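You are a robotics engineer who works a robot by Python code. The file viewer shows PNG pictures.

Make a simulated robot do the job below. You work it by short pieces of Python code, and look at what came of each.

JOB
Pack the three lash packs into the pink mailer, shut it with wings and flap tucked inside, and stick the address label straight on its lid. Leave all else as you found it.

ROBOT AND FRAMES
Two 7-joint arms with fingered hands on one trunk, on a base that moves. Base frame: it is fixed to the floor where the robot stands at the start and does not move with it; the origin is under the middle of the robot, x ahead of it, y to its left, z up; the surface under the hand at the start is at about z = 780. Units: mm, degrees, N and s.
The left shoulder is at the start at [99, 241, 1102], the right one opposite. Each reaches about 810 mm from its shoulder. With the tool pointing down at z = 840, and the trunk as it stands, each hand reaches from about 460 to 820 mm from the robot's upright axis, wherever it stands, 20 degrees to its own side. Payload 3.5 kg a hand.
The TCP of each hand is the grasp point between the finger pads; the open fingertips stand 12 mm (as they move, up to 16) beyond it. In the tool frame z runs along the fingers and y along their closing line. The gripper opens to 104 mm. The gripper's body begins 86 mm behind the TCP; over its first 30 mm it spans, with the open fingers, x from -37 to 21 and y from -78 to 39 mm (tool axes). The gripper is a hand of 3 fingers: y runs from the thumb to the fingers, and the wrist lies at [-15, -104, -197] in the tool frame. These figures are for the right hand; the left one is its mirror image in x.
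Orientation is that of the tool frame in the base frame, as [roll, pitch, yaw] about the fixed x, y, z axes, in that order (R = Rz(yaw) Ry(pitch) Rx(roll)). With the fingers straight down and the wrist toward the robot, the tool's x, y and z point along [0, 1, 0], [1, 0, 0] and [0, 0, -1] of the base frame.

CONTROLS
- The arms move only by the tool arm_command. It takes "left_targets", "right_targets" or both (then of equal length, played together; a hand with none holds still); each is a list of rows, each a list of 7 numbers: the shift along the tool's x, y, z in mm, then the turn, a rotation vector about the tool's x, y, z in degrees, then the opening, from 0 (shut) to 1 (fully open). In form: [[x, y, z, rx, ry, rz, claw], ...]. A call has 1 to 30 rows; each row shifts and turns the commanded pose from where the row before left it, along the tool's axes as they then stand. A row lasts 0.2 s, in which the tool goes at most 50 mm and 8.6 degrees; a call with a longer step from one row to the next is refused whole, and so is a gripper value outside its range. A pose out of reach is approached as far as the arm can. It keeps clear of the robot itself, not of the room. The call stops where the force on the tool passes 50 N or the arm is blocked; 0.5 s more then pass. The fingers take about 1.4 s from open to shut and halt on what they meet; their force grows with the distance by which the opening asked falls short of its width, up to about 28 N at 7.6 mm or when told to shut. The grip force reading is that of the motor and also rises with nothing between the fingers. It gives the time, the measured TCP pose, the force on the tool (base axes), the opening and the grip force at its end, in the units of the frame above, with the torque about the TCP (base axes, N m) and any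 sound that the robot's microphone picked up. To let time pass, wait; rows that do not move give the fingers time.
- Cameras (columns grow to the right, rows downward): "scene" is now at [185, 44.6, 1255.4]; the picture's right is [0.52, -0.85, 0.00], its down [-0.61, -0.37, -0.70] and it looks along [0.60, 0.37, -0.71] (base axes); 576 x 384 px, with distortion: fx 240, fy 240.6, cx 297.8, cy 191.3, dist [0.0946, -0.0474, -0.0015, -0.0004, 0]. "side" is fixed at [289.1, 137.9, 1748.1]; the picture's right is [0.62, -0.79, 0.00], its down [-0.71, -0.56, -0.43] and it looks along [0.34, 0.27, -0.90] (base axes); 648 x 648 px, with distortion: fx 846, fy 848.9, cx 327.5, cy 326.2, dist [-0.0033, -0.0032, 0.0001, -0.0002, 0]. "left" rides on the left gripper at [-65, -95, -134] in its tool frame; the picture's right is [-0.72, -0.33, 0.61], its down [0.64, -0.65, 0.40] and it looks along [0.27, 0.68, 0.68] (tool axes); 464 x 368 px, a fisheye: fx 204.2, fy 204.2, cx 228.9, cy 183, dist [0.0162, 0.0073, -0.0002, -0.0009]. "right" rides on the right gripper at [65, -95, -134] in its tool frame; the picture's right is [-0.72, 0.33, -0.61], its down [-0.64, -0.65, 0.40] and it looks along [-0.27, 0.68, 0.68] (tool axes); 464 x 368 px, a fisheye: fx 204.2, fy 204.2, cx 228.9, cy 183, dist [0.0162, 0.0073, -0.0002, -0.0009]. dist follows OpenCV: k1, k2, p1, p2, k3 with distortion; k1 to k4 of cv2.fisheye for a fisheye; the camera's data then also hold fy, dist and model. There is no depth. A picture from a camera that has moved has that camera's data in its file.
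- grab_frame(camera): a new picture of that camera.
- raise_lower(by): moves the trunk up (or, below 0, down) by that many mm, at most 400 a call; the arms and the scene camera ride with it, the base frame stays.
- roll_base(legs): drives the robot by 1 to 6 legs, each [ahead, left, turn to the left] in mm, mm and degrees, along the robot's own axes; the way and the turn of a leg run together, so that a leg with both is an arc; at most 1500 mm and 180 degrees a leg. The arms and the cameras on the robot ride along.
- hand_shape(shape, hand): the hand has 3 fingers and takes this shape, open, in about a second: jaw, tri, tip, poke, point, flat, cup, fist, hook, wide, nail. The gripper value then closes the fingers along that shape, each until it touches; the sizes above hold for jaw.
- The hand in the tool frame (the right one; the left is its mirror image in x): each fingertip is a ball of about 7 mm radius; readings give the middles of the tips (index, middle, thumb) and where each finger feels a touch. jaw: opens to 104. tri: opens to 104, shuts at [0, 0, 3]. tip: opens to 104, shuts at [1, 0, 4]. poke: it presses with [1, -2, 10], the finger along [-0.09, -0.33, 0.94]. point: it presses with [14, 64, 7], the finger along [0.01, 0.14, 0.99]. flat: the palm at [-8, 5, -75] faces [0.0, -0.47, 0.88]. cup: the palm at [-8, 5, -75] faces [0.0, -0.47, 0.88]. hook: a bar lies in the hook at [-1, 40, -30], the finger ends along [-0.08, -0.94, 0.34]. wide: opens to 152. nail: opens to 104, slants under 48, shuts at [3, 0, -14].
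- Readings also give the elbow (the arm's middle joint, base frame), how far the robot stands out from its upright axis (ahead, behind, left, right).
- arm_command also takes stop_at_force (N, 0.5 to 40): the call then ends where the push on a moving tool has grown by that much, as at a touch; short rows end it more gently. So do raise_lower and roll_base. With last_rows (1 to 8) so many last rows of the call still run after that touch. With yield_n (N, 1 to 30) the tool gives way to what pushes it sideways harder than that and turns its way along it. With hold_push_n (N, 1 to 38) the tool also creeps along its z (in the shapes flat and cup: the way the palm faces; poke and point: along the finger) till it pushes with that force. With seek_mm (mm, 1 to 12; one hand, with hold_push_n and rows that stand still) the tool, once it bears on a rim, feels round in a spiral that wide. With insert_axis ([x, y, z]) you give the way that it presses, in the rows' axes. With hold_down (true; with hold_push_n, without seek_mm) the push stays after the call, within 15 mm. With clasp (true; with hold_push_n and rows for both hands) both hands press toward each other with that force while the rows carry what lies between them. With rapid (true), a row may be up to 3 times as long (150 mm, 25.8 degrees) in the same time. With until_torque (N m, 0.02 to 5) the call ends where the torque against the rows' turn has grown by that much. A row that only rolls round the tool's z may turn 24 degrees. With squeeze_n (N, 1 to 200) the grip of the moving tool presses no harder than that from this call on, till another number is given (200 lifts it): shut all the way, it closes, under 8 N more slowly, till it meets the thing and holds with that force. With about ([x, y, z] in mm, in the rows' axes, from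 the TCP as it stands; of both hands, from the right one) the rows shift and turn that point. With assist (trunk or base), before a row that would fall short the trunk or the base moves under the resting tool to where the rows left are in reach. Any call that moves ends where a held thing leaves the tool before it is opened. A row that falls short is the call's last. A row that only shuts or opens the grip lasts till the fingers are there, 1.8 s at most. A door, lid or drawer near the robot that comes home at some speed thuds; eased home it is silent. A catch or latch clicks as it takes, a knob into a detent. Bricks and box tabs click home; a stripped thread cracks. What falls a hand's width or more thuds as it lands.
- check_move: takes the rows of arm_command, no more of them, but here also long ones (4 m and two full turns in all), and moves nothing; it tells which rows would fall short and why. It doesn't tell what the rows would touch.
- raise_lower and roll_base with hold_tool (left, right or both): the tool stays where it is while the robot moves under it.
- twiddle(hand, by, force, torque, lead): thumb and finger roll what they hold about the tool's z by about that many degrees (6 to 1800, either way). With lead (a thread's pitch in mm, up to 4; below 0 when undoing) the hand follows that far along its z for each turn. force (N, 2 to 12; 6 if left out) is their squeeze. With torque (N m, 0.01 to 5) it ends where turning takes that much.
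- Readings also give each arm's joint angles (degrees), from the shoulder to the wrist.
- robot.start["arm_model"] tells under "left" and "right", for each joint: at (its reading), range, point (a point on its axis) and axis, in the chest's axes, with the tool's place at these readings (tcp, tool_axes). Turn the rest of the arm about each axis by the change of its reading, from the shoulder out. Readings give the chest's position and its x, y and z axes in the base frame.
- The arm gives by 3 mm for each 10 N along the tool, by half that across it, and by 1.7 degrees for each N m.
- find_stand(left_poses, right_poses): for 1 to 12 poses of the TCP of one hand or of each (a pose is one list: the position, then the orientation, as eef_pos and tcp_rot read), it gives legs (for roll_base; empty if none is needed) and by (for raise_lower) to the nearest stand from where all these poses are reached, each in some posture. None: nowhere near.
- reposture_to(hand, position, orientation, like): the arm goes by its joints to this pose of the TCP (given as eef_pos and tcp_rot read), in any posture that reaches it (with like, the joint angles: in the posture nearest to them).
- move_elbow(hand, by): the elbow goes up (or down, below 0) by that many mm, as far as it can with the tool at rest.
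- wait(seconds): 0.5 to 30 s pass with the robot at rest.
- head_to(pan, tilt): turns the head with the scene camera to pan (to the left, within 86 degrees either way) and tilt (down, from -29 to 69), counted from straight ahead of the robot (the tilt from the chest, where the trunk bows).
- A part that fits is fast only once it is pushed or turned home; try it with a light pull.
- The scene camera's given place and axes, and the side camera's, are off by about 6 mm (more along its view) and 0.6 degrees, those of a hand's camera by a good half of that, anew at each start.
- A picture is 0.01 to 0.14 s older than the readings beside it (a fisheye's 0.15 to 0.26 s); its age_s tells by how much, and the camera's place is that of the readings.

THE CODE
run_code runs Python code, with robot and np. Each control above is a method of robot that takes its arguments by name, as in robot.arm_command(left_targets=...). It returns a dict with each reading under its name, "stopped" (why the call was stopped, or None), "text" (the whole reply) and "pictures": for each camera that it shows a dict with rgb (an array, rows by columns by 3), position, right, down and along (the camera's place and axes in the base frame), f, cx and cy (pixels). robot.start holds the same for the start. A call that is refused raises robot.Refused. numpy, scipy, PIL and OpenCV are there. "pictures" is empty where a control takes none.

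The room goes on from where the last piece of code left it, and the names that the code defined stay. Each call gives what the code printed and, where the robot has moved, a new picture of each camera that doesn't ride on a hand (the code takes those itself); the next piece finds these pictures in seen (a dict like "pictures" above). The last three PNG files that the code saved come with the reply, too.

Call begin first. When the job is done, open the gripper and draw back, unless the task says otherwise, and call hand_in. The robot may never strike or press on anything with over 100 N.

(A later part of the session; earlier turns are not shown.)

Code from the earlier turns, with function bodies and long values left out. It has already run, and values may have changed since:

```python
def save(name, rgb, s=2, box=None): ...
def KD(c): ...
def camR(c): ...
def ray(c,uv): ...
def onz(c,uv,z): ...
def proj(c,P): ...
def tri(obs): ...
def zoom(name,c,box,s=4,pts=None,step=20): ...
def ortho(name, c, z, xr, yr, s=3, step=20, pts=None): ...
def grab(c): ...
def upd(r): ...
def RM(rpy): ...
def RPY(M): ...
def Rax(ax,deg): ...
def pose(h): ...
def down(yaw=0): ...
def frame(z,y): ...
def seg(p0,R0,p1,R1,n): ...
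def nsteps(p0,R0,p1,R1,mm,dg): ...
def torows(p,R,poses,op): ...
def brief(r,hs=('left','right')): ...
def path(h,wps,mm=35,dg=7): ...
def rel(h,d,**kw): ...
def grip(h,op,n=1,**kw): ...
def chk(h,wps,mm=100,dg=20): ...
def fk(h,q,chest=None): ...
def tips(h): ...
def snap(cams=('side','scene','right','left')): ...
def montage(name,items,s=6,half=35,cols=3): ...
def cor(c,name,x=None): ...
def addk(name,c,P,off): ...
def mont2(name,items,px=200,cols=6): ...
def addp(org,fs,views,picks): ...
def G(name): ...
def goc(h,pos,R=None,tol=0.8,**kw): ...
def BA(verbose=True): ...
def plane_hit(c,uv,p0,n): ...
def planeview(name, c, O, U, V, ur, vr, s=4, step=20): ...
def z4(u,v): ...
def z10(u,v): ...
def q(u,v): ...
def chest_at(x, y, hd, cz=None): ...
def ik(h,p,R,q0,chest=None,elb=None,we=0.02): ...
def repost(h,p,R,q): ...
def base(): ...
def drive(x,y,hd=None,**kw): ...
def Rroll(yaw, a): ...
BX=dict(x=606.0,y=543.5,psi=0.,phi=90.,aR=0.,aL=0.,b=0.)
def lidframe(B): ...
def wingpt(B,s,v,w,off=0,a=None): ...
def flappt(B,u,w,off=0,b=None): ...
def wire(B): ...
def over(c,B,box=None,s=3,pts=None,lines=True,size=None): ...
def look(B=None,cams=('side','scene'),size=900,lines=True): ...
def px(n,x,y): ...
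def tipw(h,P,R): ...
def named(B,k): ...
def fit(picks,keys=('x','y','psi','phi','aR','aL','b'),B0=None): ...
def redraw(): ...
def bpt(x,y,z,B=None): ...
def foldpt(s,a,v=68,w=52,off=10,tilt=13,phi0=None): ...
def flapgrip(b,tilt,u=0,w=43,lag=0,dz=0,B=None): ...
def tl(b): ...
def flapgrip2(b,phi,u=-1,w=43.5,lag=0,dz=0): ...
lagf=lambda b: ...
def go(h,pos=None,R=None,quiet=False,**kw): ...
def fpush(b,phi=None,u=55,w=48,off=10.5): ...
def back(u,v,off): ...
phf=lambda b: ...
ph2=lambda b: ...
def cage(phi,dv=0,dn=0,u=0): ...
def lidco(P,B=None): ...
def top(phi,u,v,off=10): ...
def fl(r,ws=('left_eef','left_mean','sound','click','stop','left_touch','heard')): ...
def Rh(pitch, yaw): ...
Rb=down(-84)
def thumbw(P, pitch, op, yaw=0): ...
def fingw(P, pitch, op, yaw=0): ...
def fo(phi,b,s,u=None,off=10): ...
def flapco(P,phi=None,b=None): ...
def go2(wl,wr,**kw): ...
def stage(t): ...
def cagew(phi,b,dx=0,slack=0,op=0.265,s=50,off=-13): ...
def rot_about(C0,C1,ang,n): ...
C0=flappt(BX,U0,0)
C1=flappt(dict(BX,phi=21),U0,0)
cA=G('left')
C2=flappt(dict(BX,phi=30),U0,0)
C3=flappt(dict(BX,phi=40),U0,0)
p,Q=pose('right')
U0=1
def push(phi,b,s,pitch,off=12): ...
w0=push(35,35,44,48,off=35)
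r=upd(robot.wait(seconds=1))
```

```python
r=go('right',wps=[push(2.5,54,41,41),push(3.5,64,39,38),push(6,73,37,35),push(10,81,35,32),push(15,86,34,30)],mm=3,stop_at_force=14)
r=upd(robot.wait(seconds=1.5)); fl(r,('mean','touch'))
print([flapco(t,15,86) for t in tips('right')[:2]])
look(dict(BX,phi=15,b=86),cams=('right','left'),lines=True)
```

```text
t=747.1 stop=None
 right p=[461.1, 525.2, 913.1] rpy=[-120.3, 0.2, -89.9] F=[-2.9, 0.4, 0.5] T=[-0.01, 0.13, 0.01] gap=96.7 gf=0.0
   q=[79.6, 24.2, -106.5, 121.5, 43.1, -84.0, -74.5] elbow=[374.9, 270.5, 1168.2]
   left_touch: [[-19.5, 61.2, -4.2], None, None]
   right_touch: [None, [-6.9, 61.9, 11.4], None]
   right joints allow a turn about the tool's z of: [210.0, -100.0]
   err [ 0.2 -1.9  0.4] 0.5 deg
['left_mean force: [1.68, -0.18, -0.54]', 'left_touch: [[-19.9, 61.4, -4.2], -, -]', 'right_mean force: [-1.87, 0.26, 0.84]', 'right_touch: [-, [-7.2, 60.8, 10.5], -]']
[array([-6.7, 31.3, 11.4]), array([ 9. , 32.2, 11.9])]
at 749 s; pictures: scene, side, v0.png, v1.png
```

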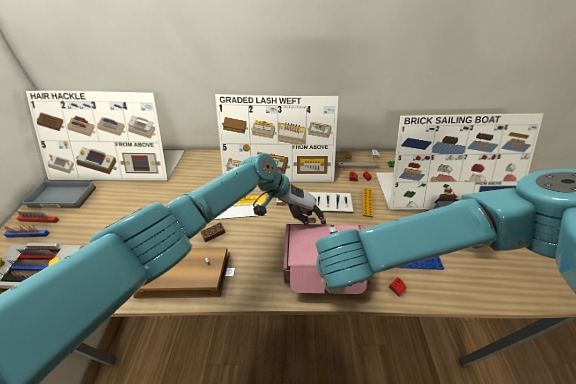

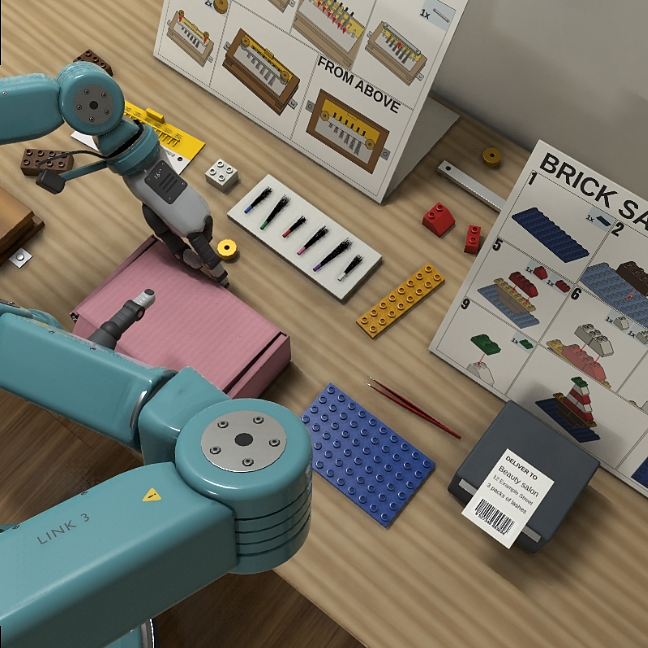

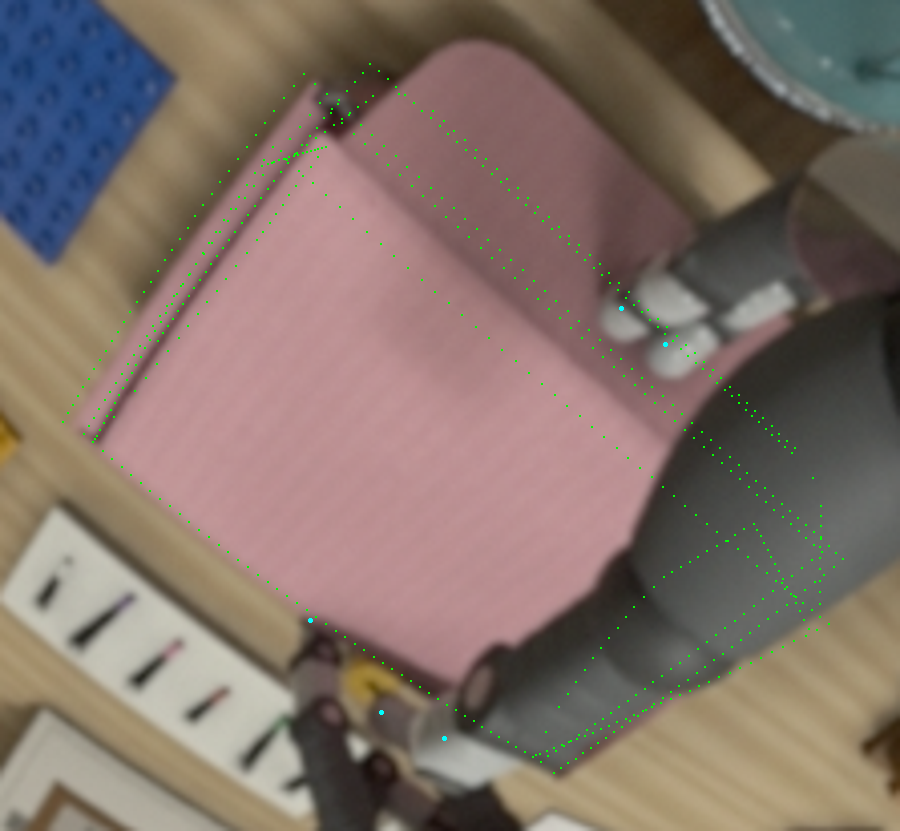

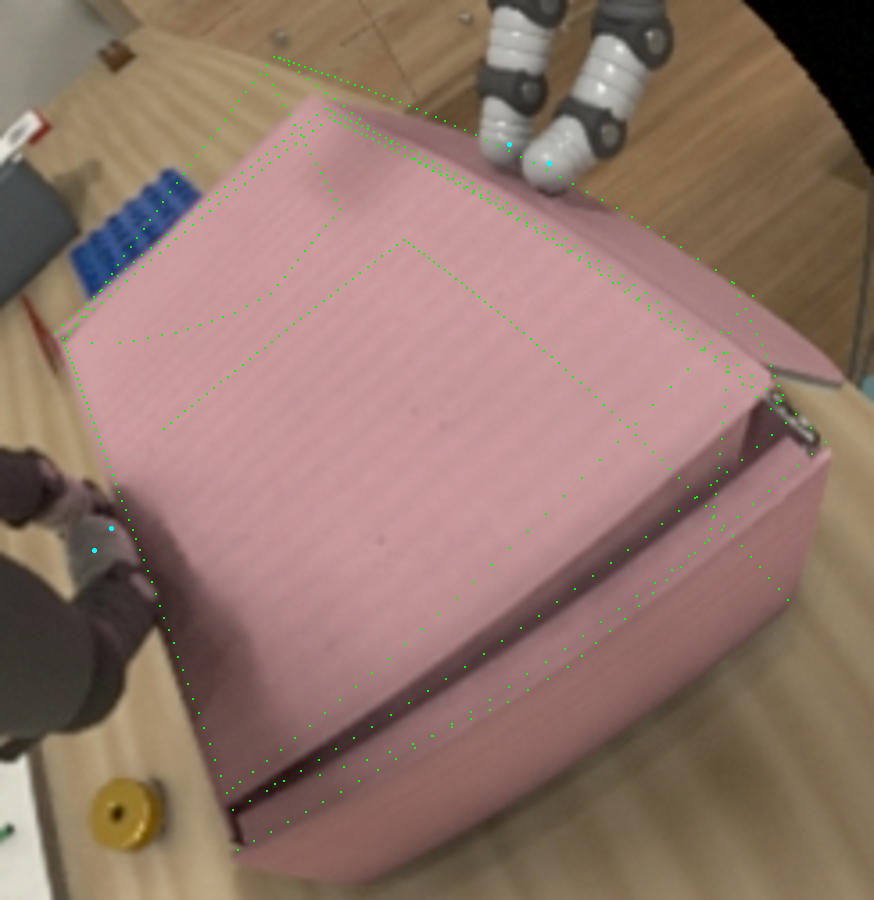

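```python
BX.update(x=587.6)
r=go('right',wps=[push(4,52,16,28,off=16),push(4,52,22,25,off=16)],mm=4,quiet=True)
for b_ in (58,64,69,73):
    r=go('right',*push(4,b_,21,22),mm=1.5,stop_at_force=10,quiet=True)
    r=upd(robot.wait(seconds=1)); print(b_); fl(r,('mean','right_touch')); print(flapco(tips('right')[1],4,b_))
look(dict(BX,phi=4,b=69),cams=('right','left'),lines=True)
```

```text
58
['left_mean force: [1.14, -0.22, 0.24]', 'right_mean force: [-2.08, 0.08, 1.0]', 'right_touch: [-, [-7.0, 62.0, 12.1], -]']
[ 7.5 23.8 13. ]
64
['left_mean force: [3.12, -0.59, -0.45]', 'right_mean force: [-3.58, -0.77, 3.55]', 'right_touch: [-, [-7.5, 60.7, 11.8], -]']
[ 8.7 19.5 12.3]
69
['left_mean force: [2.4, -0.47, -0.09]', 'right_mean force: [-3.08, -0.49, 4.69]', 'right_touch: [-, [-6.7, 63.1, 12.2], -]']
[10.7 23.9 11.7]
73
['left_mean force: [2.46, -0.53, -0.51]', 'right_mean force: [-3.77, 0.75, 3.45]', 'right_touch: [-, [-6.7, 62.9, 11.9], -]']
[10.8 22.5 10.7]
at 761 s; pictures: scene, side, v0.png, v1.png
```

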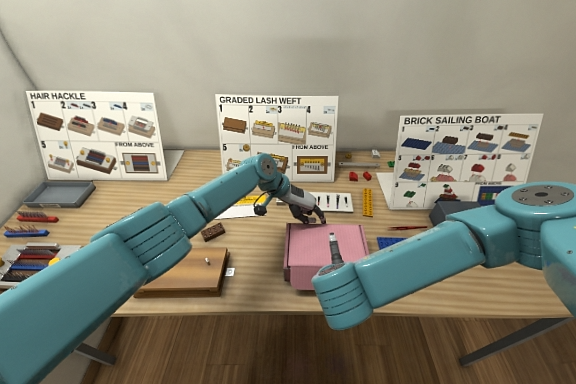

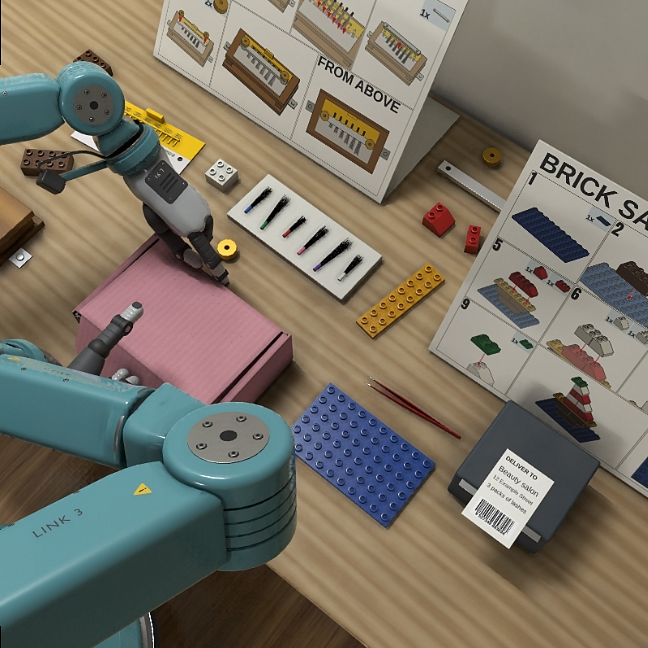

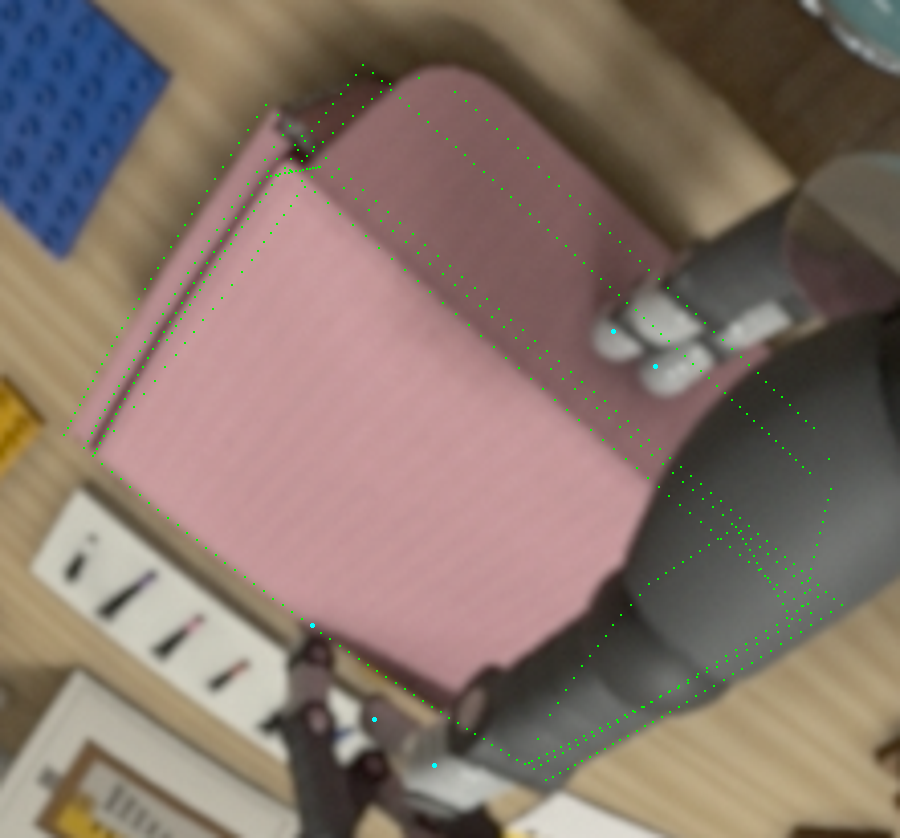

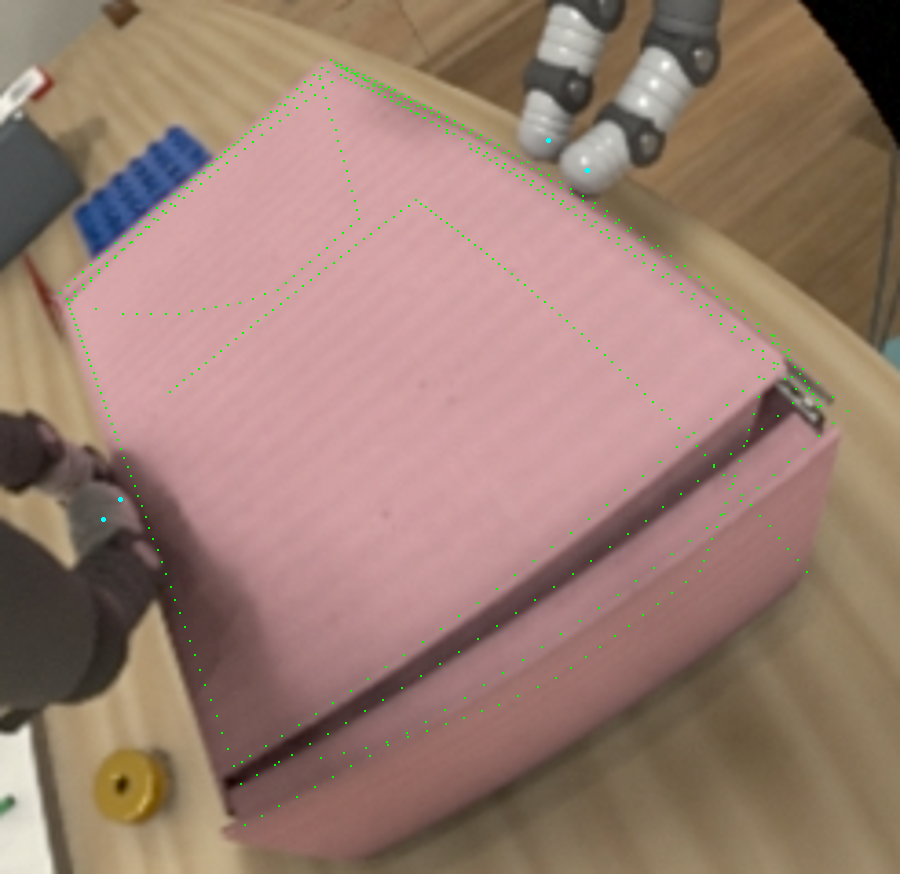

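```python
BX.update(x=590)
p,Q=pose('right')
r=go('right',wps=[(p+[-8,0,4],Q),(p+[-25,0,6],Q),(p+[-50,0,10],Q)],mm=3,quiet=True)
print(tips('right'))
look(dict(BX,phi=15,b=52),cams=('left','right'),lines=True)
Rs=Rax([0,1,0],-15)@down(90)
OPS=0.5
def midw(P,R=None): 
    R=Rs if R is None else R
    return np.array(P,float)-R@np.array([-11,6.6+52*OPS,4.0]),R
p,Q=pose('right')
w=[(p+[0,0,50],Q),(np.array([410,480,960.]),Rh(60,-50)),midw([385,529,900]),midw([385,529,850])]
chk('right',w)
```

```text
[[388.1 523.3 856.4]
 [389.2 539.3 855.9]
 [428.6 528.  966.6]]
right hand would fall short: row 1 (row 1: the arm would meet the robot's body; short by 50.0 mm and 0.0 degrees; another posture of the arm reaches the last pose; with assist the robot looks for a place from which the rows are in reach)
right fingertips at the last pose, as now bent (base frame): [[368.0, 553.0, 848.0], [385.0, 555.0, 851.0], [374.0, 437.0, 850.0]]
at 768 s; pictures: scene, side, v0.png, v1.png
```

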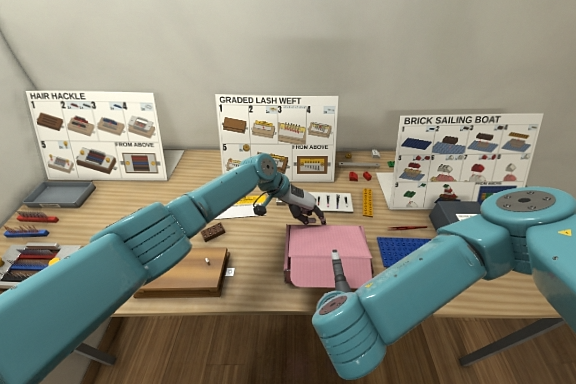

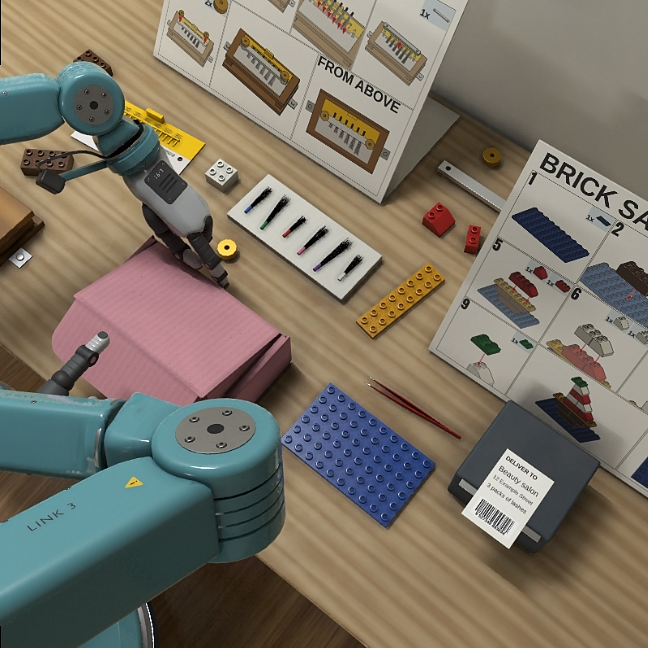

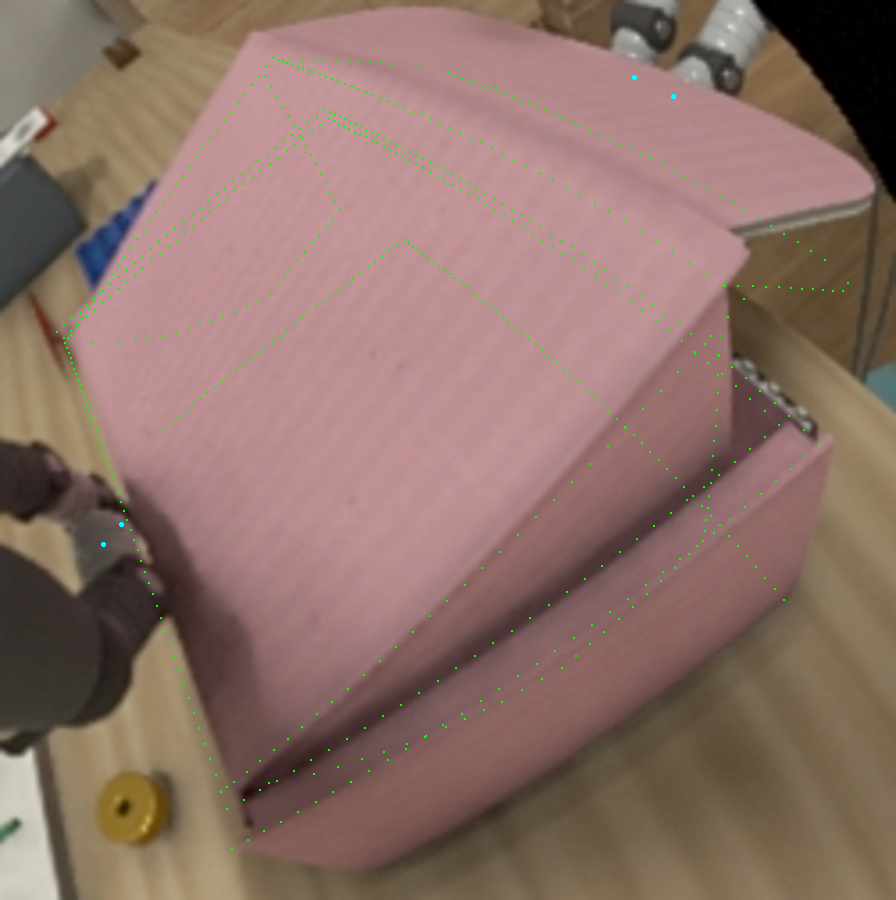

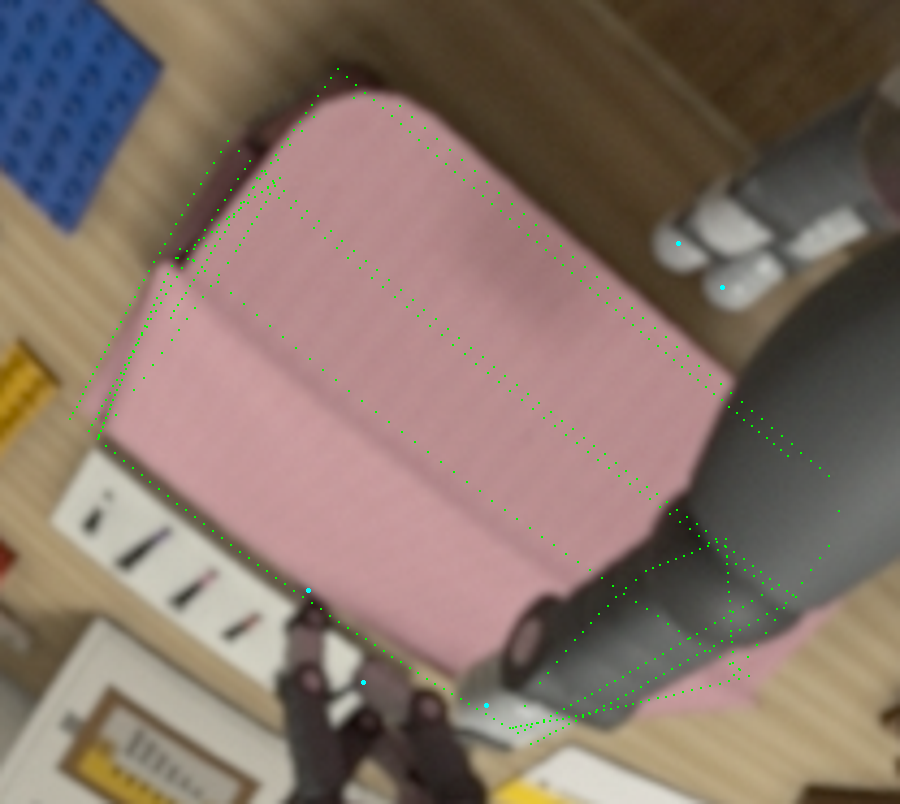

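```python
fit([('left','ltl',748,245),('left','ltr',253,37),('left','fL',868,200),('left','nl',830,440),('left','fl',245,843),('left','nlb',795,595),('right','ltr',162,265),('right','fR',350,95)],keys=('x','y','psi','phi','b'))
w=[fingw([385,530,870],40,1.0),fingw([380,530,925],55,1.0),(np.array([410,490,965.]),Rh(65,-45)),midw([385,529,925])]
chk('right',w)
r=go('right',wps=w[:2],mm=12,quiet=True)
r=go('right',wps=w[2:],op=OPS,mm=15)
def edge(phi,b): return flappt(dict(BX,phi=phi),U0,61,2.5,b)
def edgew(phi,b,gap=0): return midw(edge(phi,b)+np.array([-4.9-gap,0,-12.7]))
r=go('right',*edgew(BX['phi'],BX['b'],8),mm=8)
print(tips('right'),edge(BX['phi'],BX['b']))
look(BX,cams=('left','right','side'),lines=True)
```

```text
{'x': 585.7, 'y': 527.8, 'psi': -0.7, 'phi': 19.7, 'aR': 90, 'aL': 90, 'b': 46.2} [1.7 2.5 0.9 1.6 0.9 0.2 0.3 2.8]
every row is in reach
right fingertips at the last pose, as now bent (base frame): [[369.0, 553.0, 923.0], [385.0, 555.0, 926.0], [374.0, 437.0, 925.0]]
t=774.8 stop=None
 right p=[373.2, 498.8, 926.6] rpy=[179.7, 15.1, 179.5] F=[1.1, 1.1, 0.1] T=[0.03, 0.0, 0.03] gap=52.1 gf=0.0
   q=[57.0, 57.8, -80.1, 136.5, 53.9, -49.2, -14.9] elbow=[251.0, 127.0, 1139.3]
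   right joints allow a turn about the tool's z of: [30.0, -200.0]
   err [-0.1  2.4  0.6] 0.5 deg
t=777.0 stop=None
 right p=[377.8, 497.0, 861.0] rpy=[179.9, 15.1, -179.7] F=[0.1, 0.5, 0.3] T=[0.03, 0.0, -0.01] gap=52.1 gf=0.2
   q=[50.6, 55.0, -83.7, 126.9, 48.6, -41.6, -20.2] elbow=[247.4, 135.9, 1114.1]
   right joints allow a turn about the tool's z of: [100.0, -220.0]
   err [-1.5 -1.4 -1. ] 0.4 deg
[[372.5 529.9 855.7]
 [389.5 531.2 859.9]
 [378.4 461.9 859.2]] [403.9 531.  873.7]
at 777 s; pictures: scene, side, v0.png, v1.png, v2.png
```

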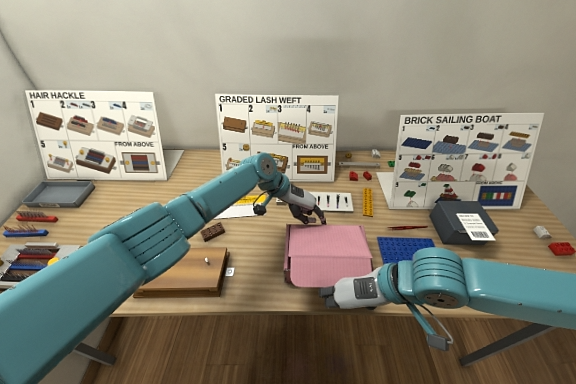

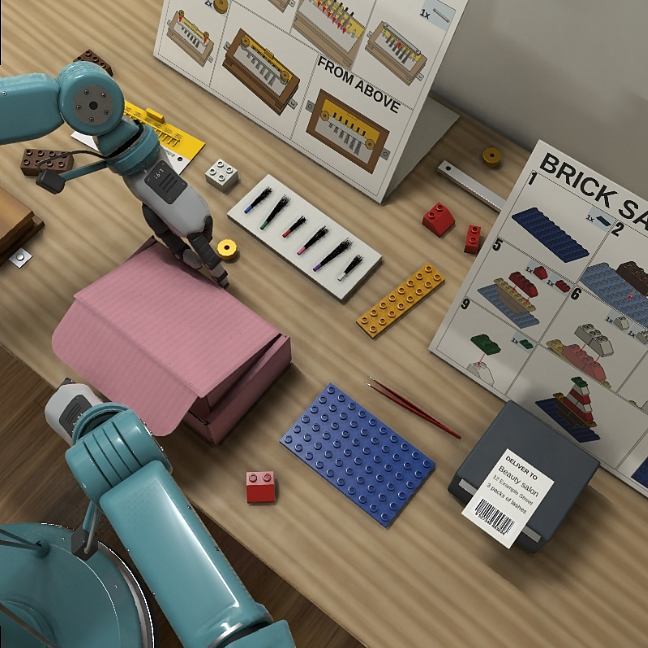

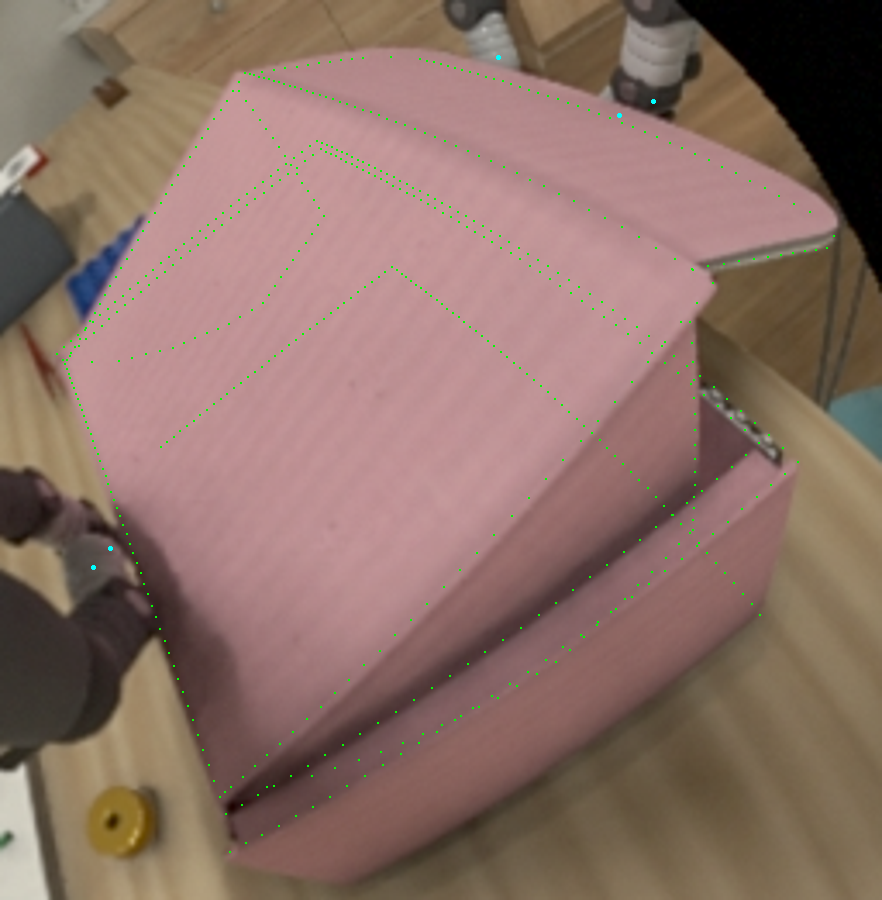

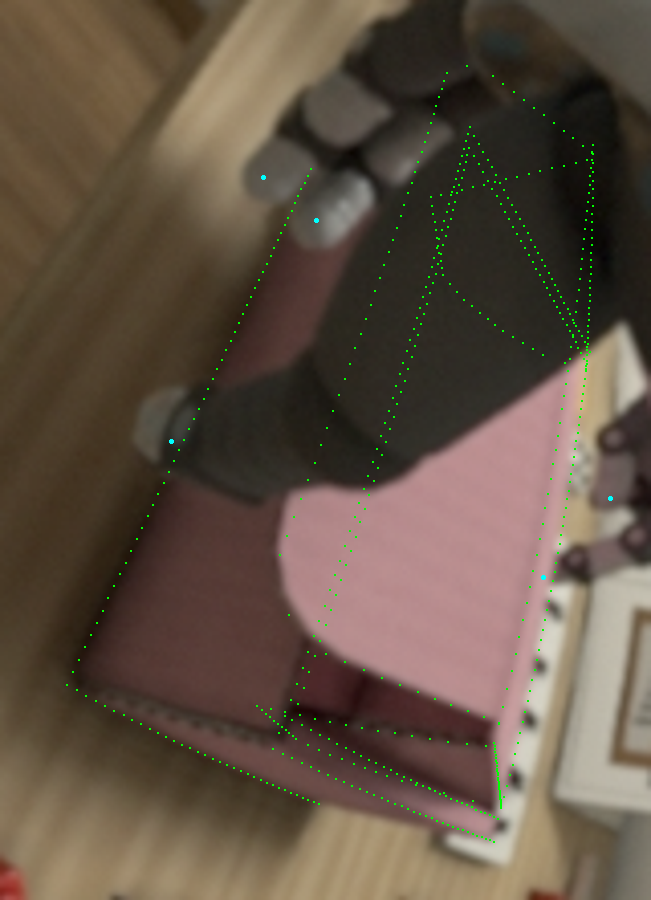

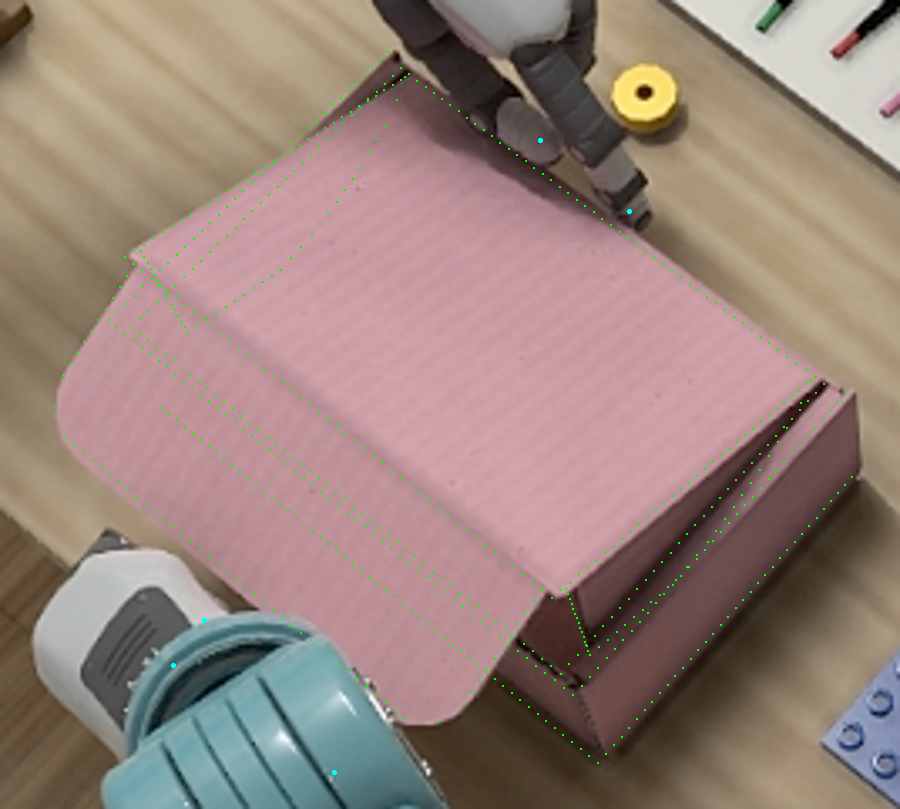

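```python
BX.update(x=587)
U0=-4
r=go('right',wps=[edgew(19.7,46),edgew(22.5,58),edgew(25,68),edgew(28,77)],mm=2.5,stop_at_force=8)
r=upd(robot.wait(seconds=1.5)); fl(r,('mean','touch'))
print(tips('right'),edge(28,77))
look(dict(BX,phi=28,b=77),cams=('left','right','side'),lines=True)
```

```text
t=780.5 stop=None
 right p=[411.2, 492.8, 859.5] rpy=[-179.6, 15.1, -179.9] F=[-2.5, -0.7, -0.3] T=[0.01, -0.08, 0.11] gap=52.5 gf=0.0
   q=[55.1, 53.0, -85.0, 120.5, 56.0, -40.0, -25.4] elbow=[261.7, 142.0, 1123.1]
   left_touch: [[-19.4, 61.3, -2.8], None, None]
   right_touch: [None, [-18.9, 47.6, -11.8], None]
   right joints allow a turn about the tool's z of: [150.0, -230.0]
   err [ 1.  -0.4 -0.8] 0.4 deg
['left_mean force: [2.21, 0.03, -0.11]', 'left_touch: [[-18.7, 61.8, -2.9], -, -]', 'right_mean force: [-2.06, 0.26, 0.21]', 'right_touch: [-, [-17.7, 47.3, -11.1], -]']
[[406.  525.8 853.9]
 [422.7 525.5 859.8]
 [411.5 457.8 857.9]] [426.7 525.8 872. ]
at 782 s; pictures: scene, side, v0.png, v1.png, v2.png
```

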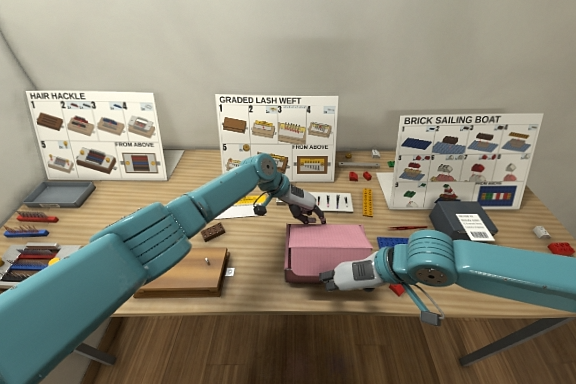

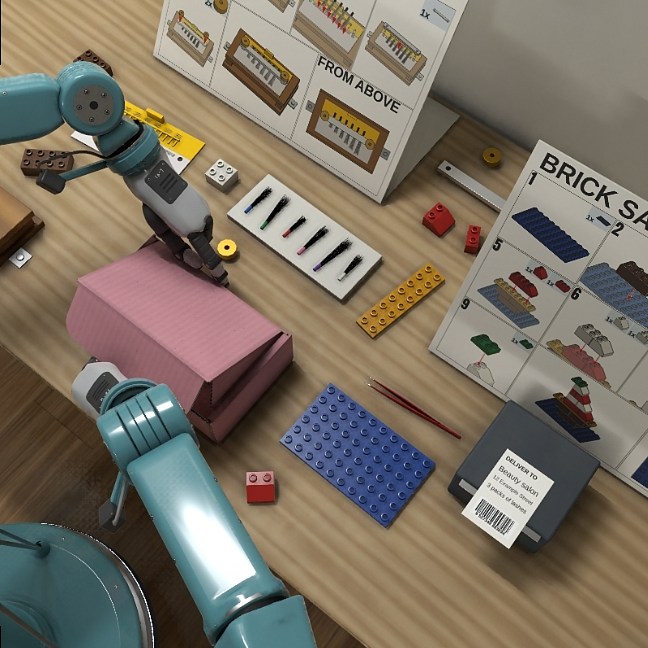

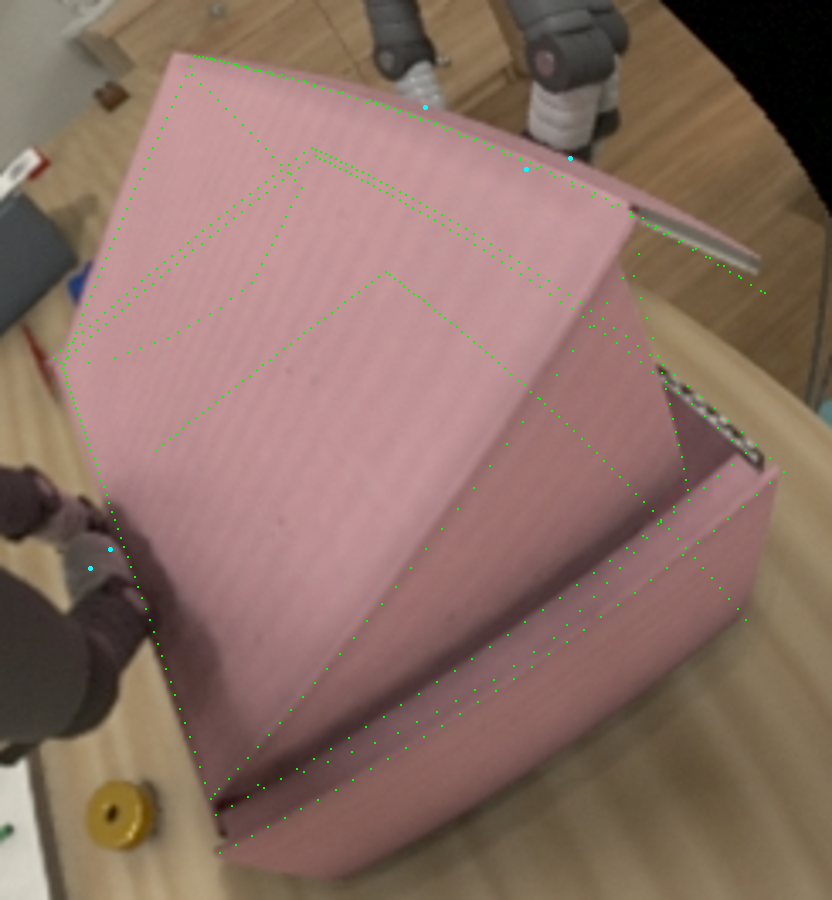

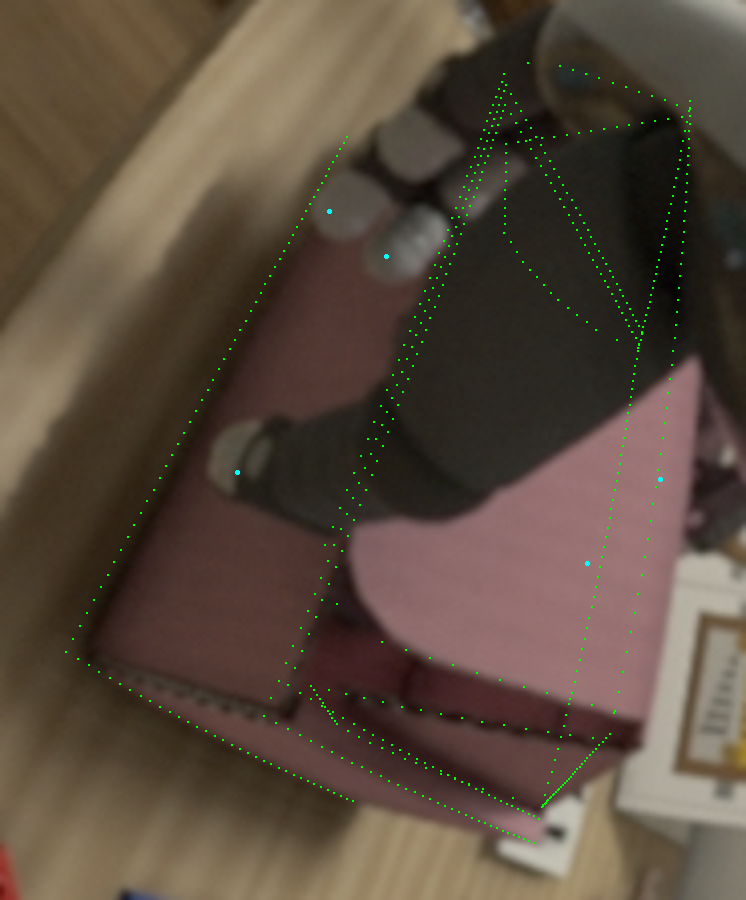

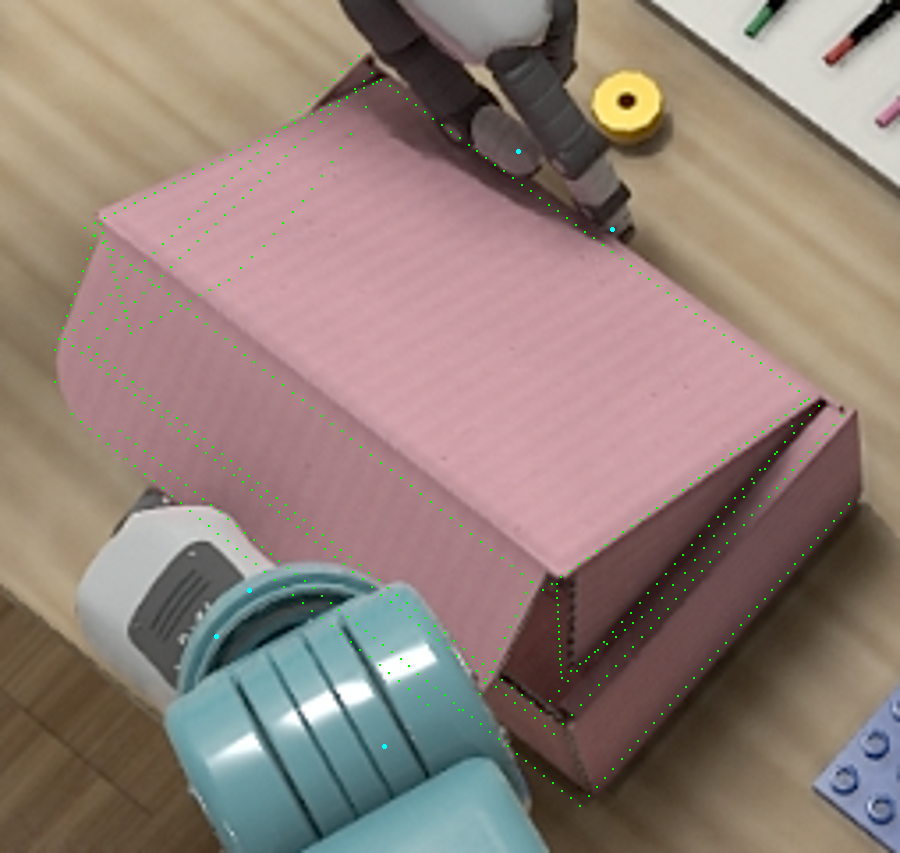

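```python
BX.update(x=589)
r=go('right',wps=[edgew(31,85),edgew(33.5,92),edgew(35.5,97)],mm=2.5,stop_at_force=8)
r=upd(robot.wait(seconds=1.5)); fl(r,('mean','touch'))
print(tips('right'),edge(35.5,97))
look(dict(BX,phi=37,b=94),cams=('left','right','side'),lines=True)
```

```text
t=784.6 stop=None
 right p=[433.2, 495.1, 867.7] rpy=[179.9, 14.9, -179.8] F=[-1.4, -0.4, 1.3] T=[0.0, -0.04, 0.08] gap=52.5 gf=0.0
   q=[57.7, 51.8, -84.6, 117.2, 61.8, -39.8, -29.5] elbow=[267.9, 148.5, 1126.5]
   left_touch: [[-18.7, 60.6, -3.5], None, None]
   right_touch: [None, [-17.4, 46.9, -11.4], None]
   right joints allow a turn about the tool's z of: [160.0, -220.0]
   err [1.2 2.2 0.5] 0.3 deg
['left_mean force: [2.62, -0.14, -0.02]', 'left_touch: [[-18.2, 61.9, -2.8], -, -]', 'right_mean force: [-2.35, 0.07, 0.01]', 'right_touch: [-, [-18.3, 47.1, -10.5], -]']
[[426.  527.9 862.6]
 [442.9 527.6 867.1]
 [431.6 459.9 866.1]] [448.6 525.5 878.9]
at 786 s; pictures: scene, side, v0.png, v1.png, v2.png
```

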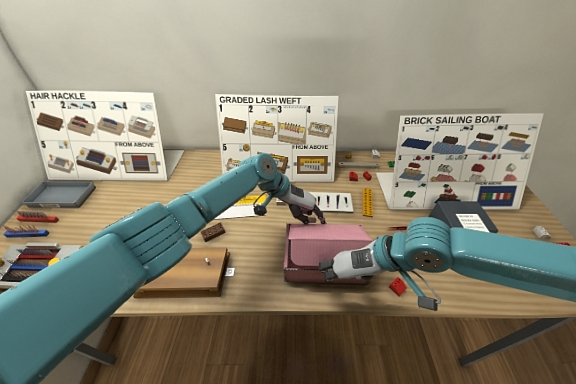

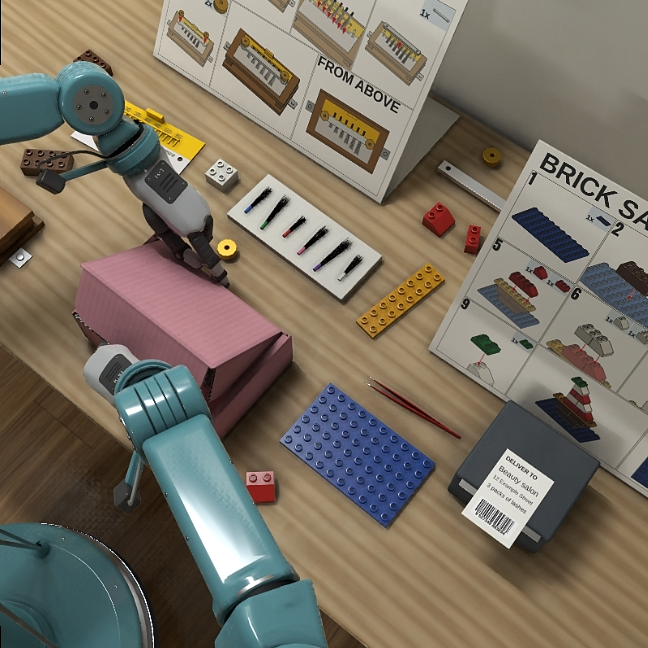

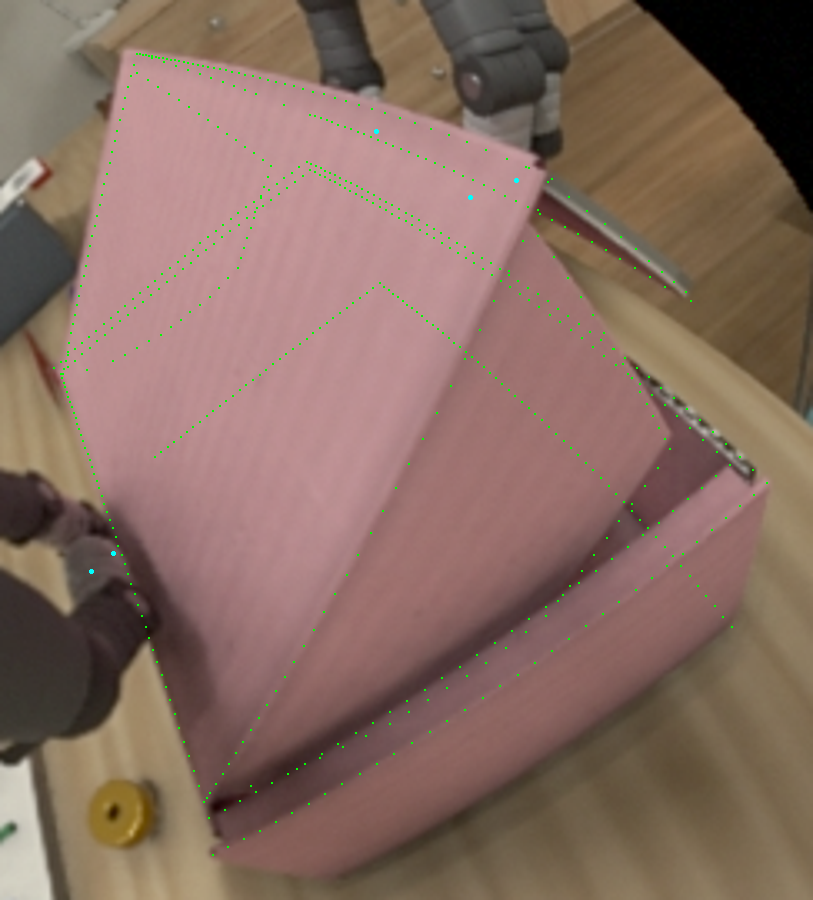

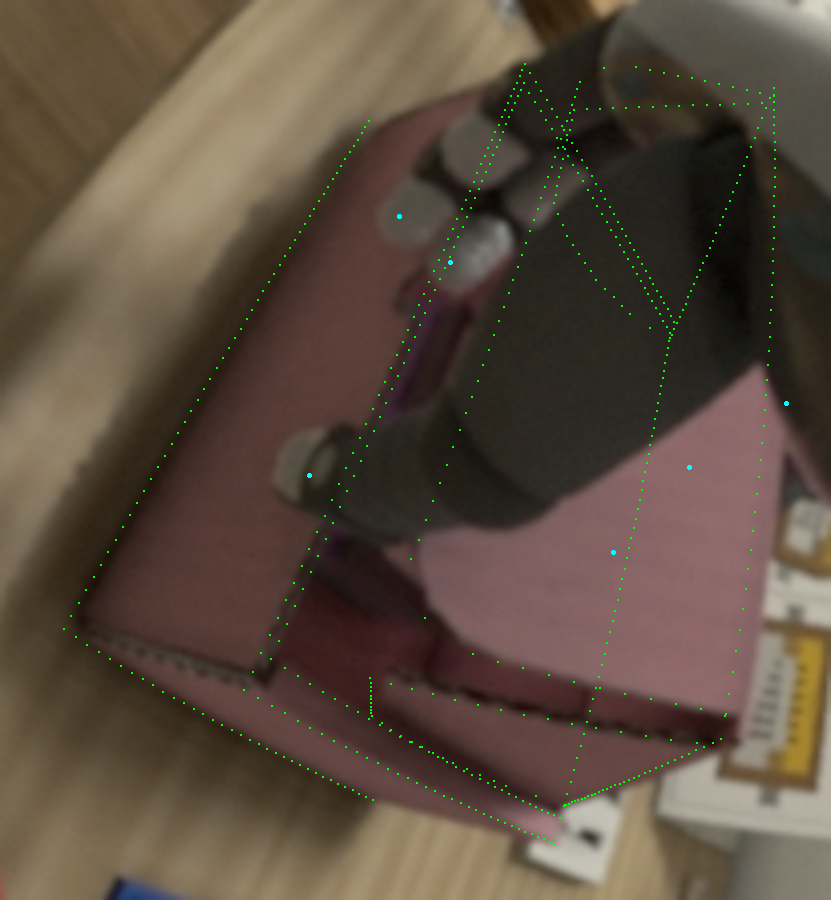

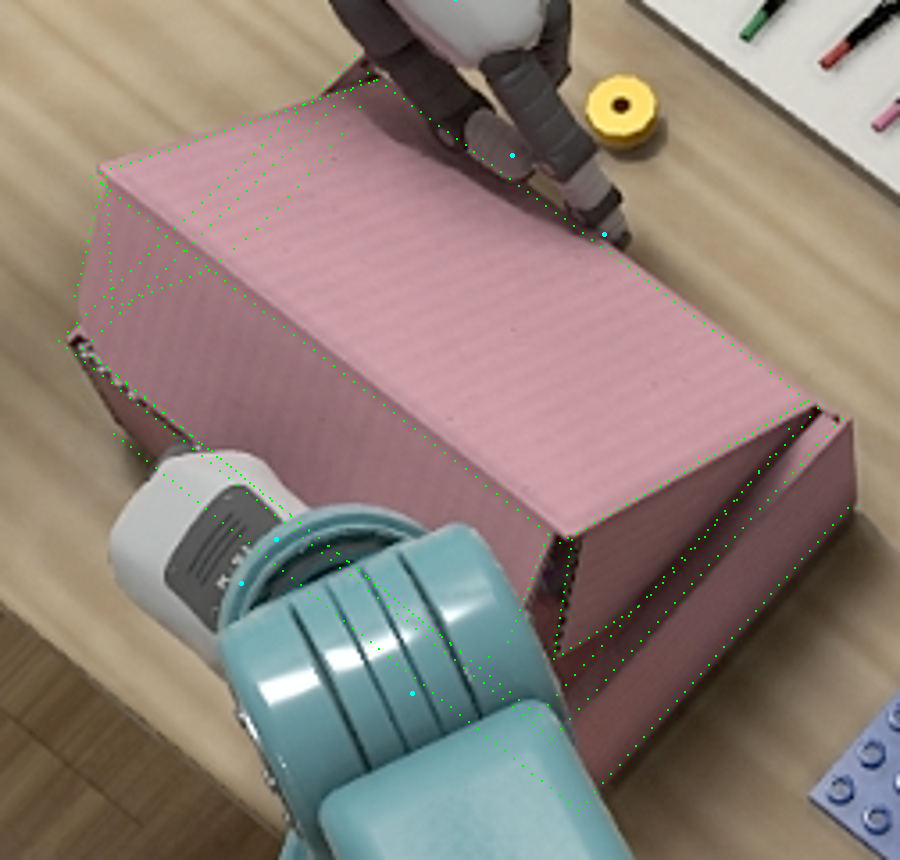

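```python
r=go('right',wps=[edgew(35.5,88),edgew(35,78),edgew(34.5,68),edgew(34,62,6)],mm=2.5,quiet=True)
r=upd(robot.wait(seconds=1)); fl(r,('mean','touch'))
look(dict(BX,phi=34,b=74),cams=('left','right','side'),lines=True)
```

```text
['left_mean force: [0.61, -0.29, 0.27]', 'left_touch: [[-20.1, 60.7, -2.2], -, -]', 'right_mean force: [-0.07, -0.02, -0.03]']
at 791 s; pictures: scene, side, v0.png, v1.png, v2.png
```

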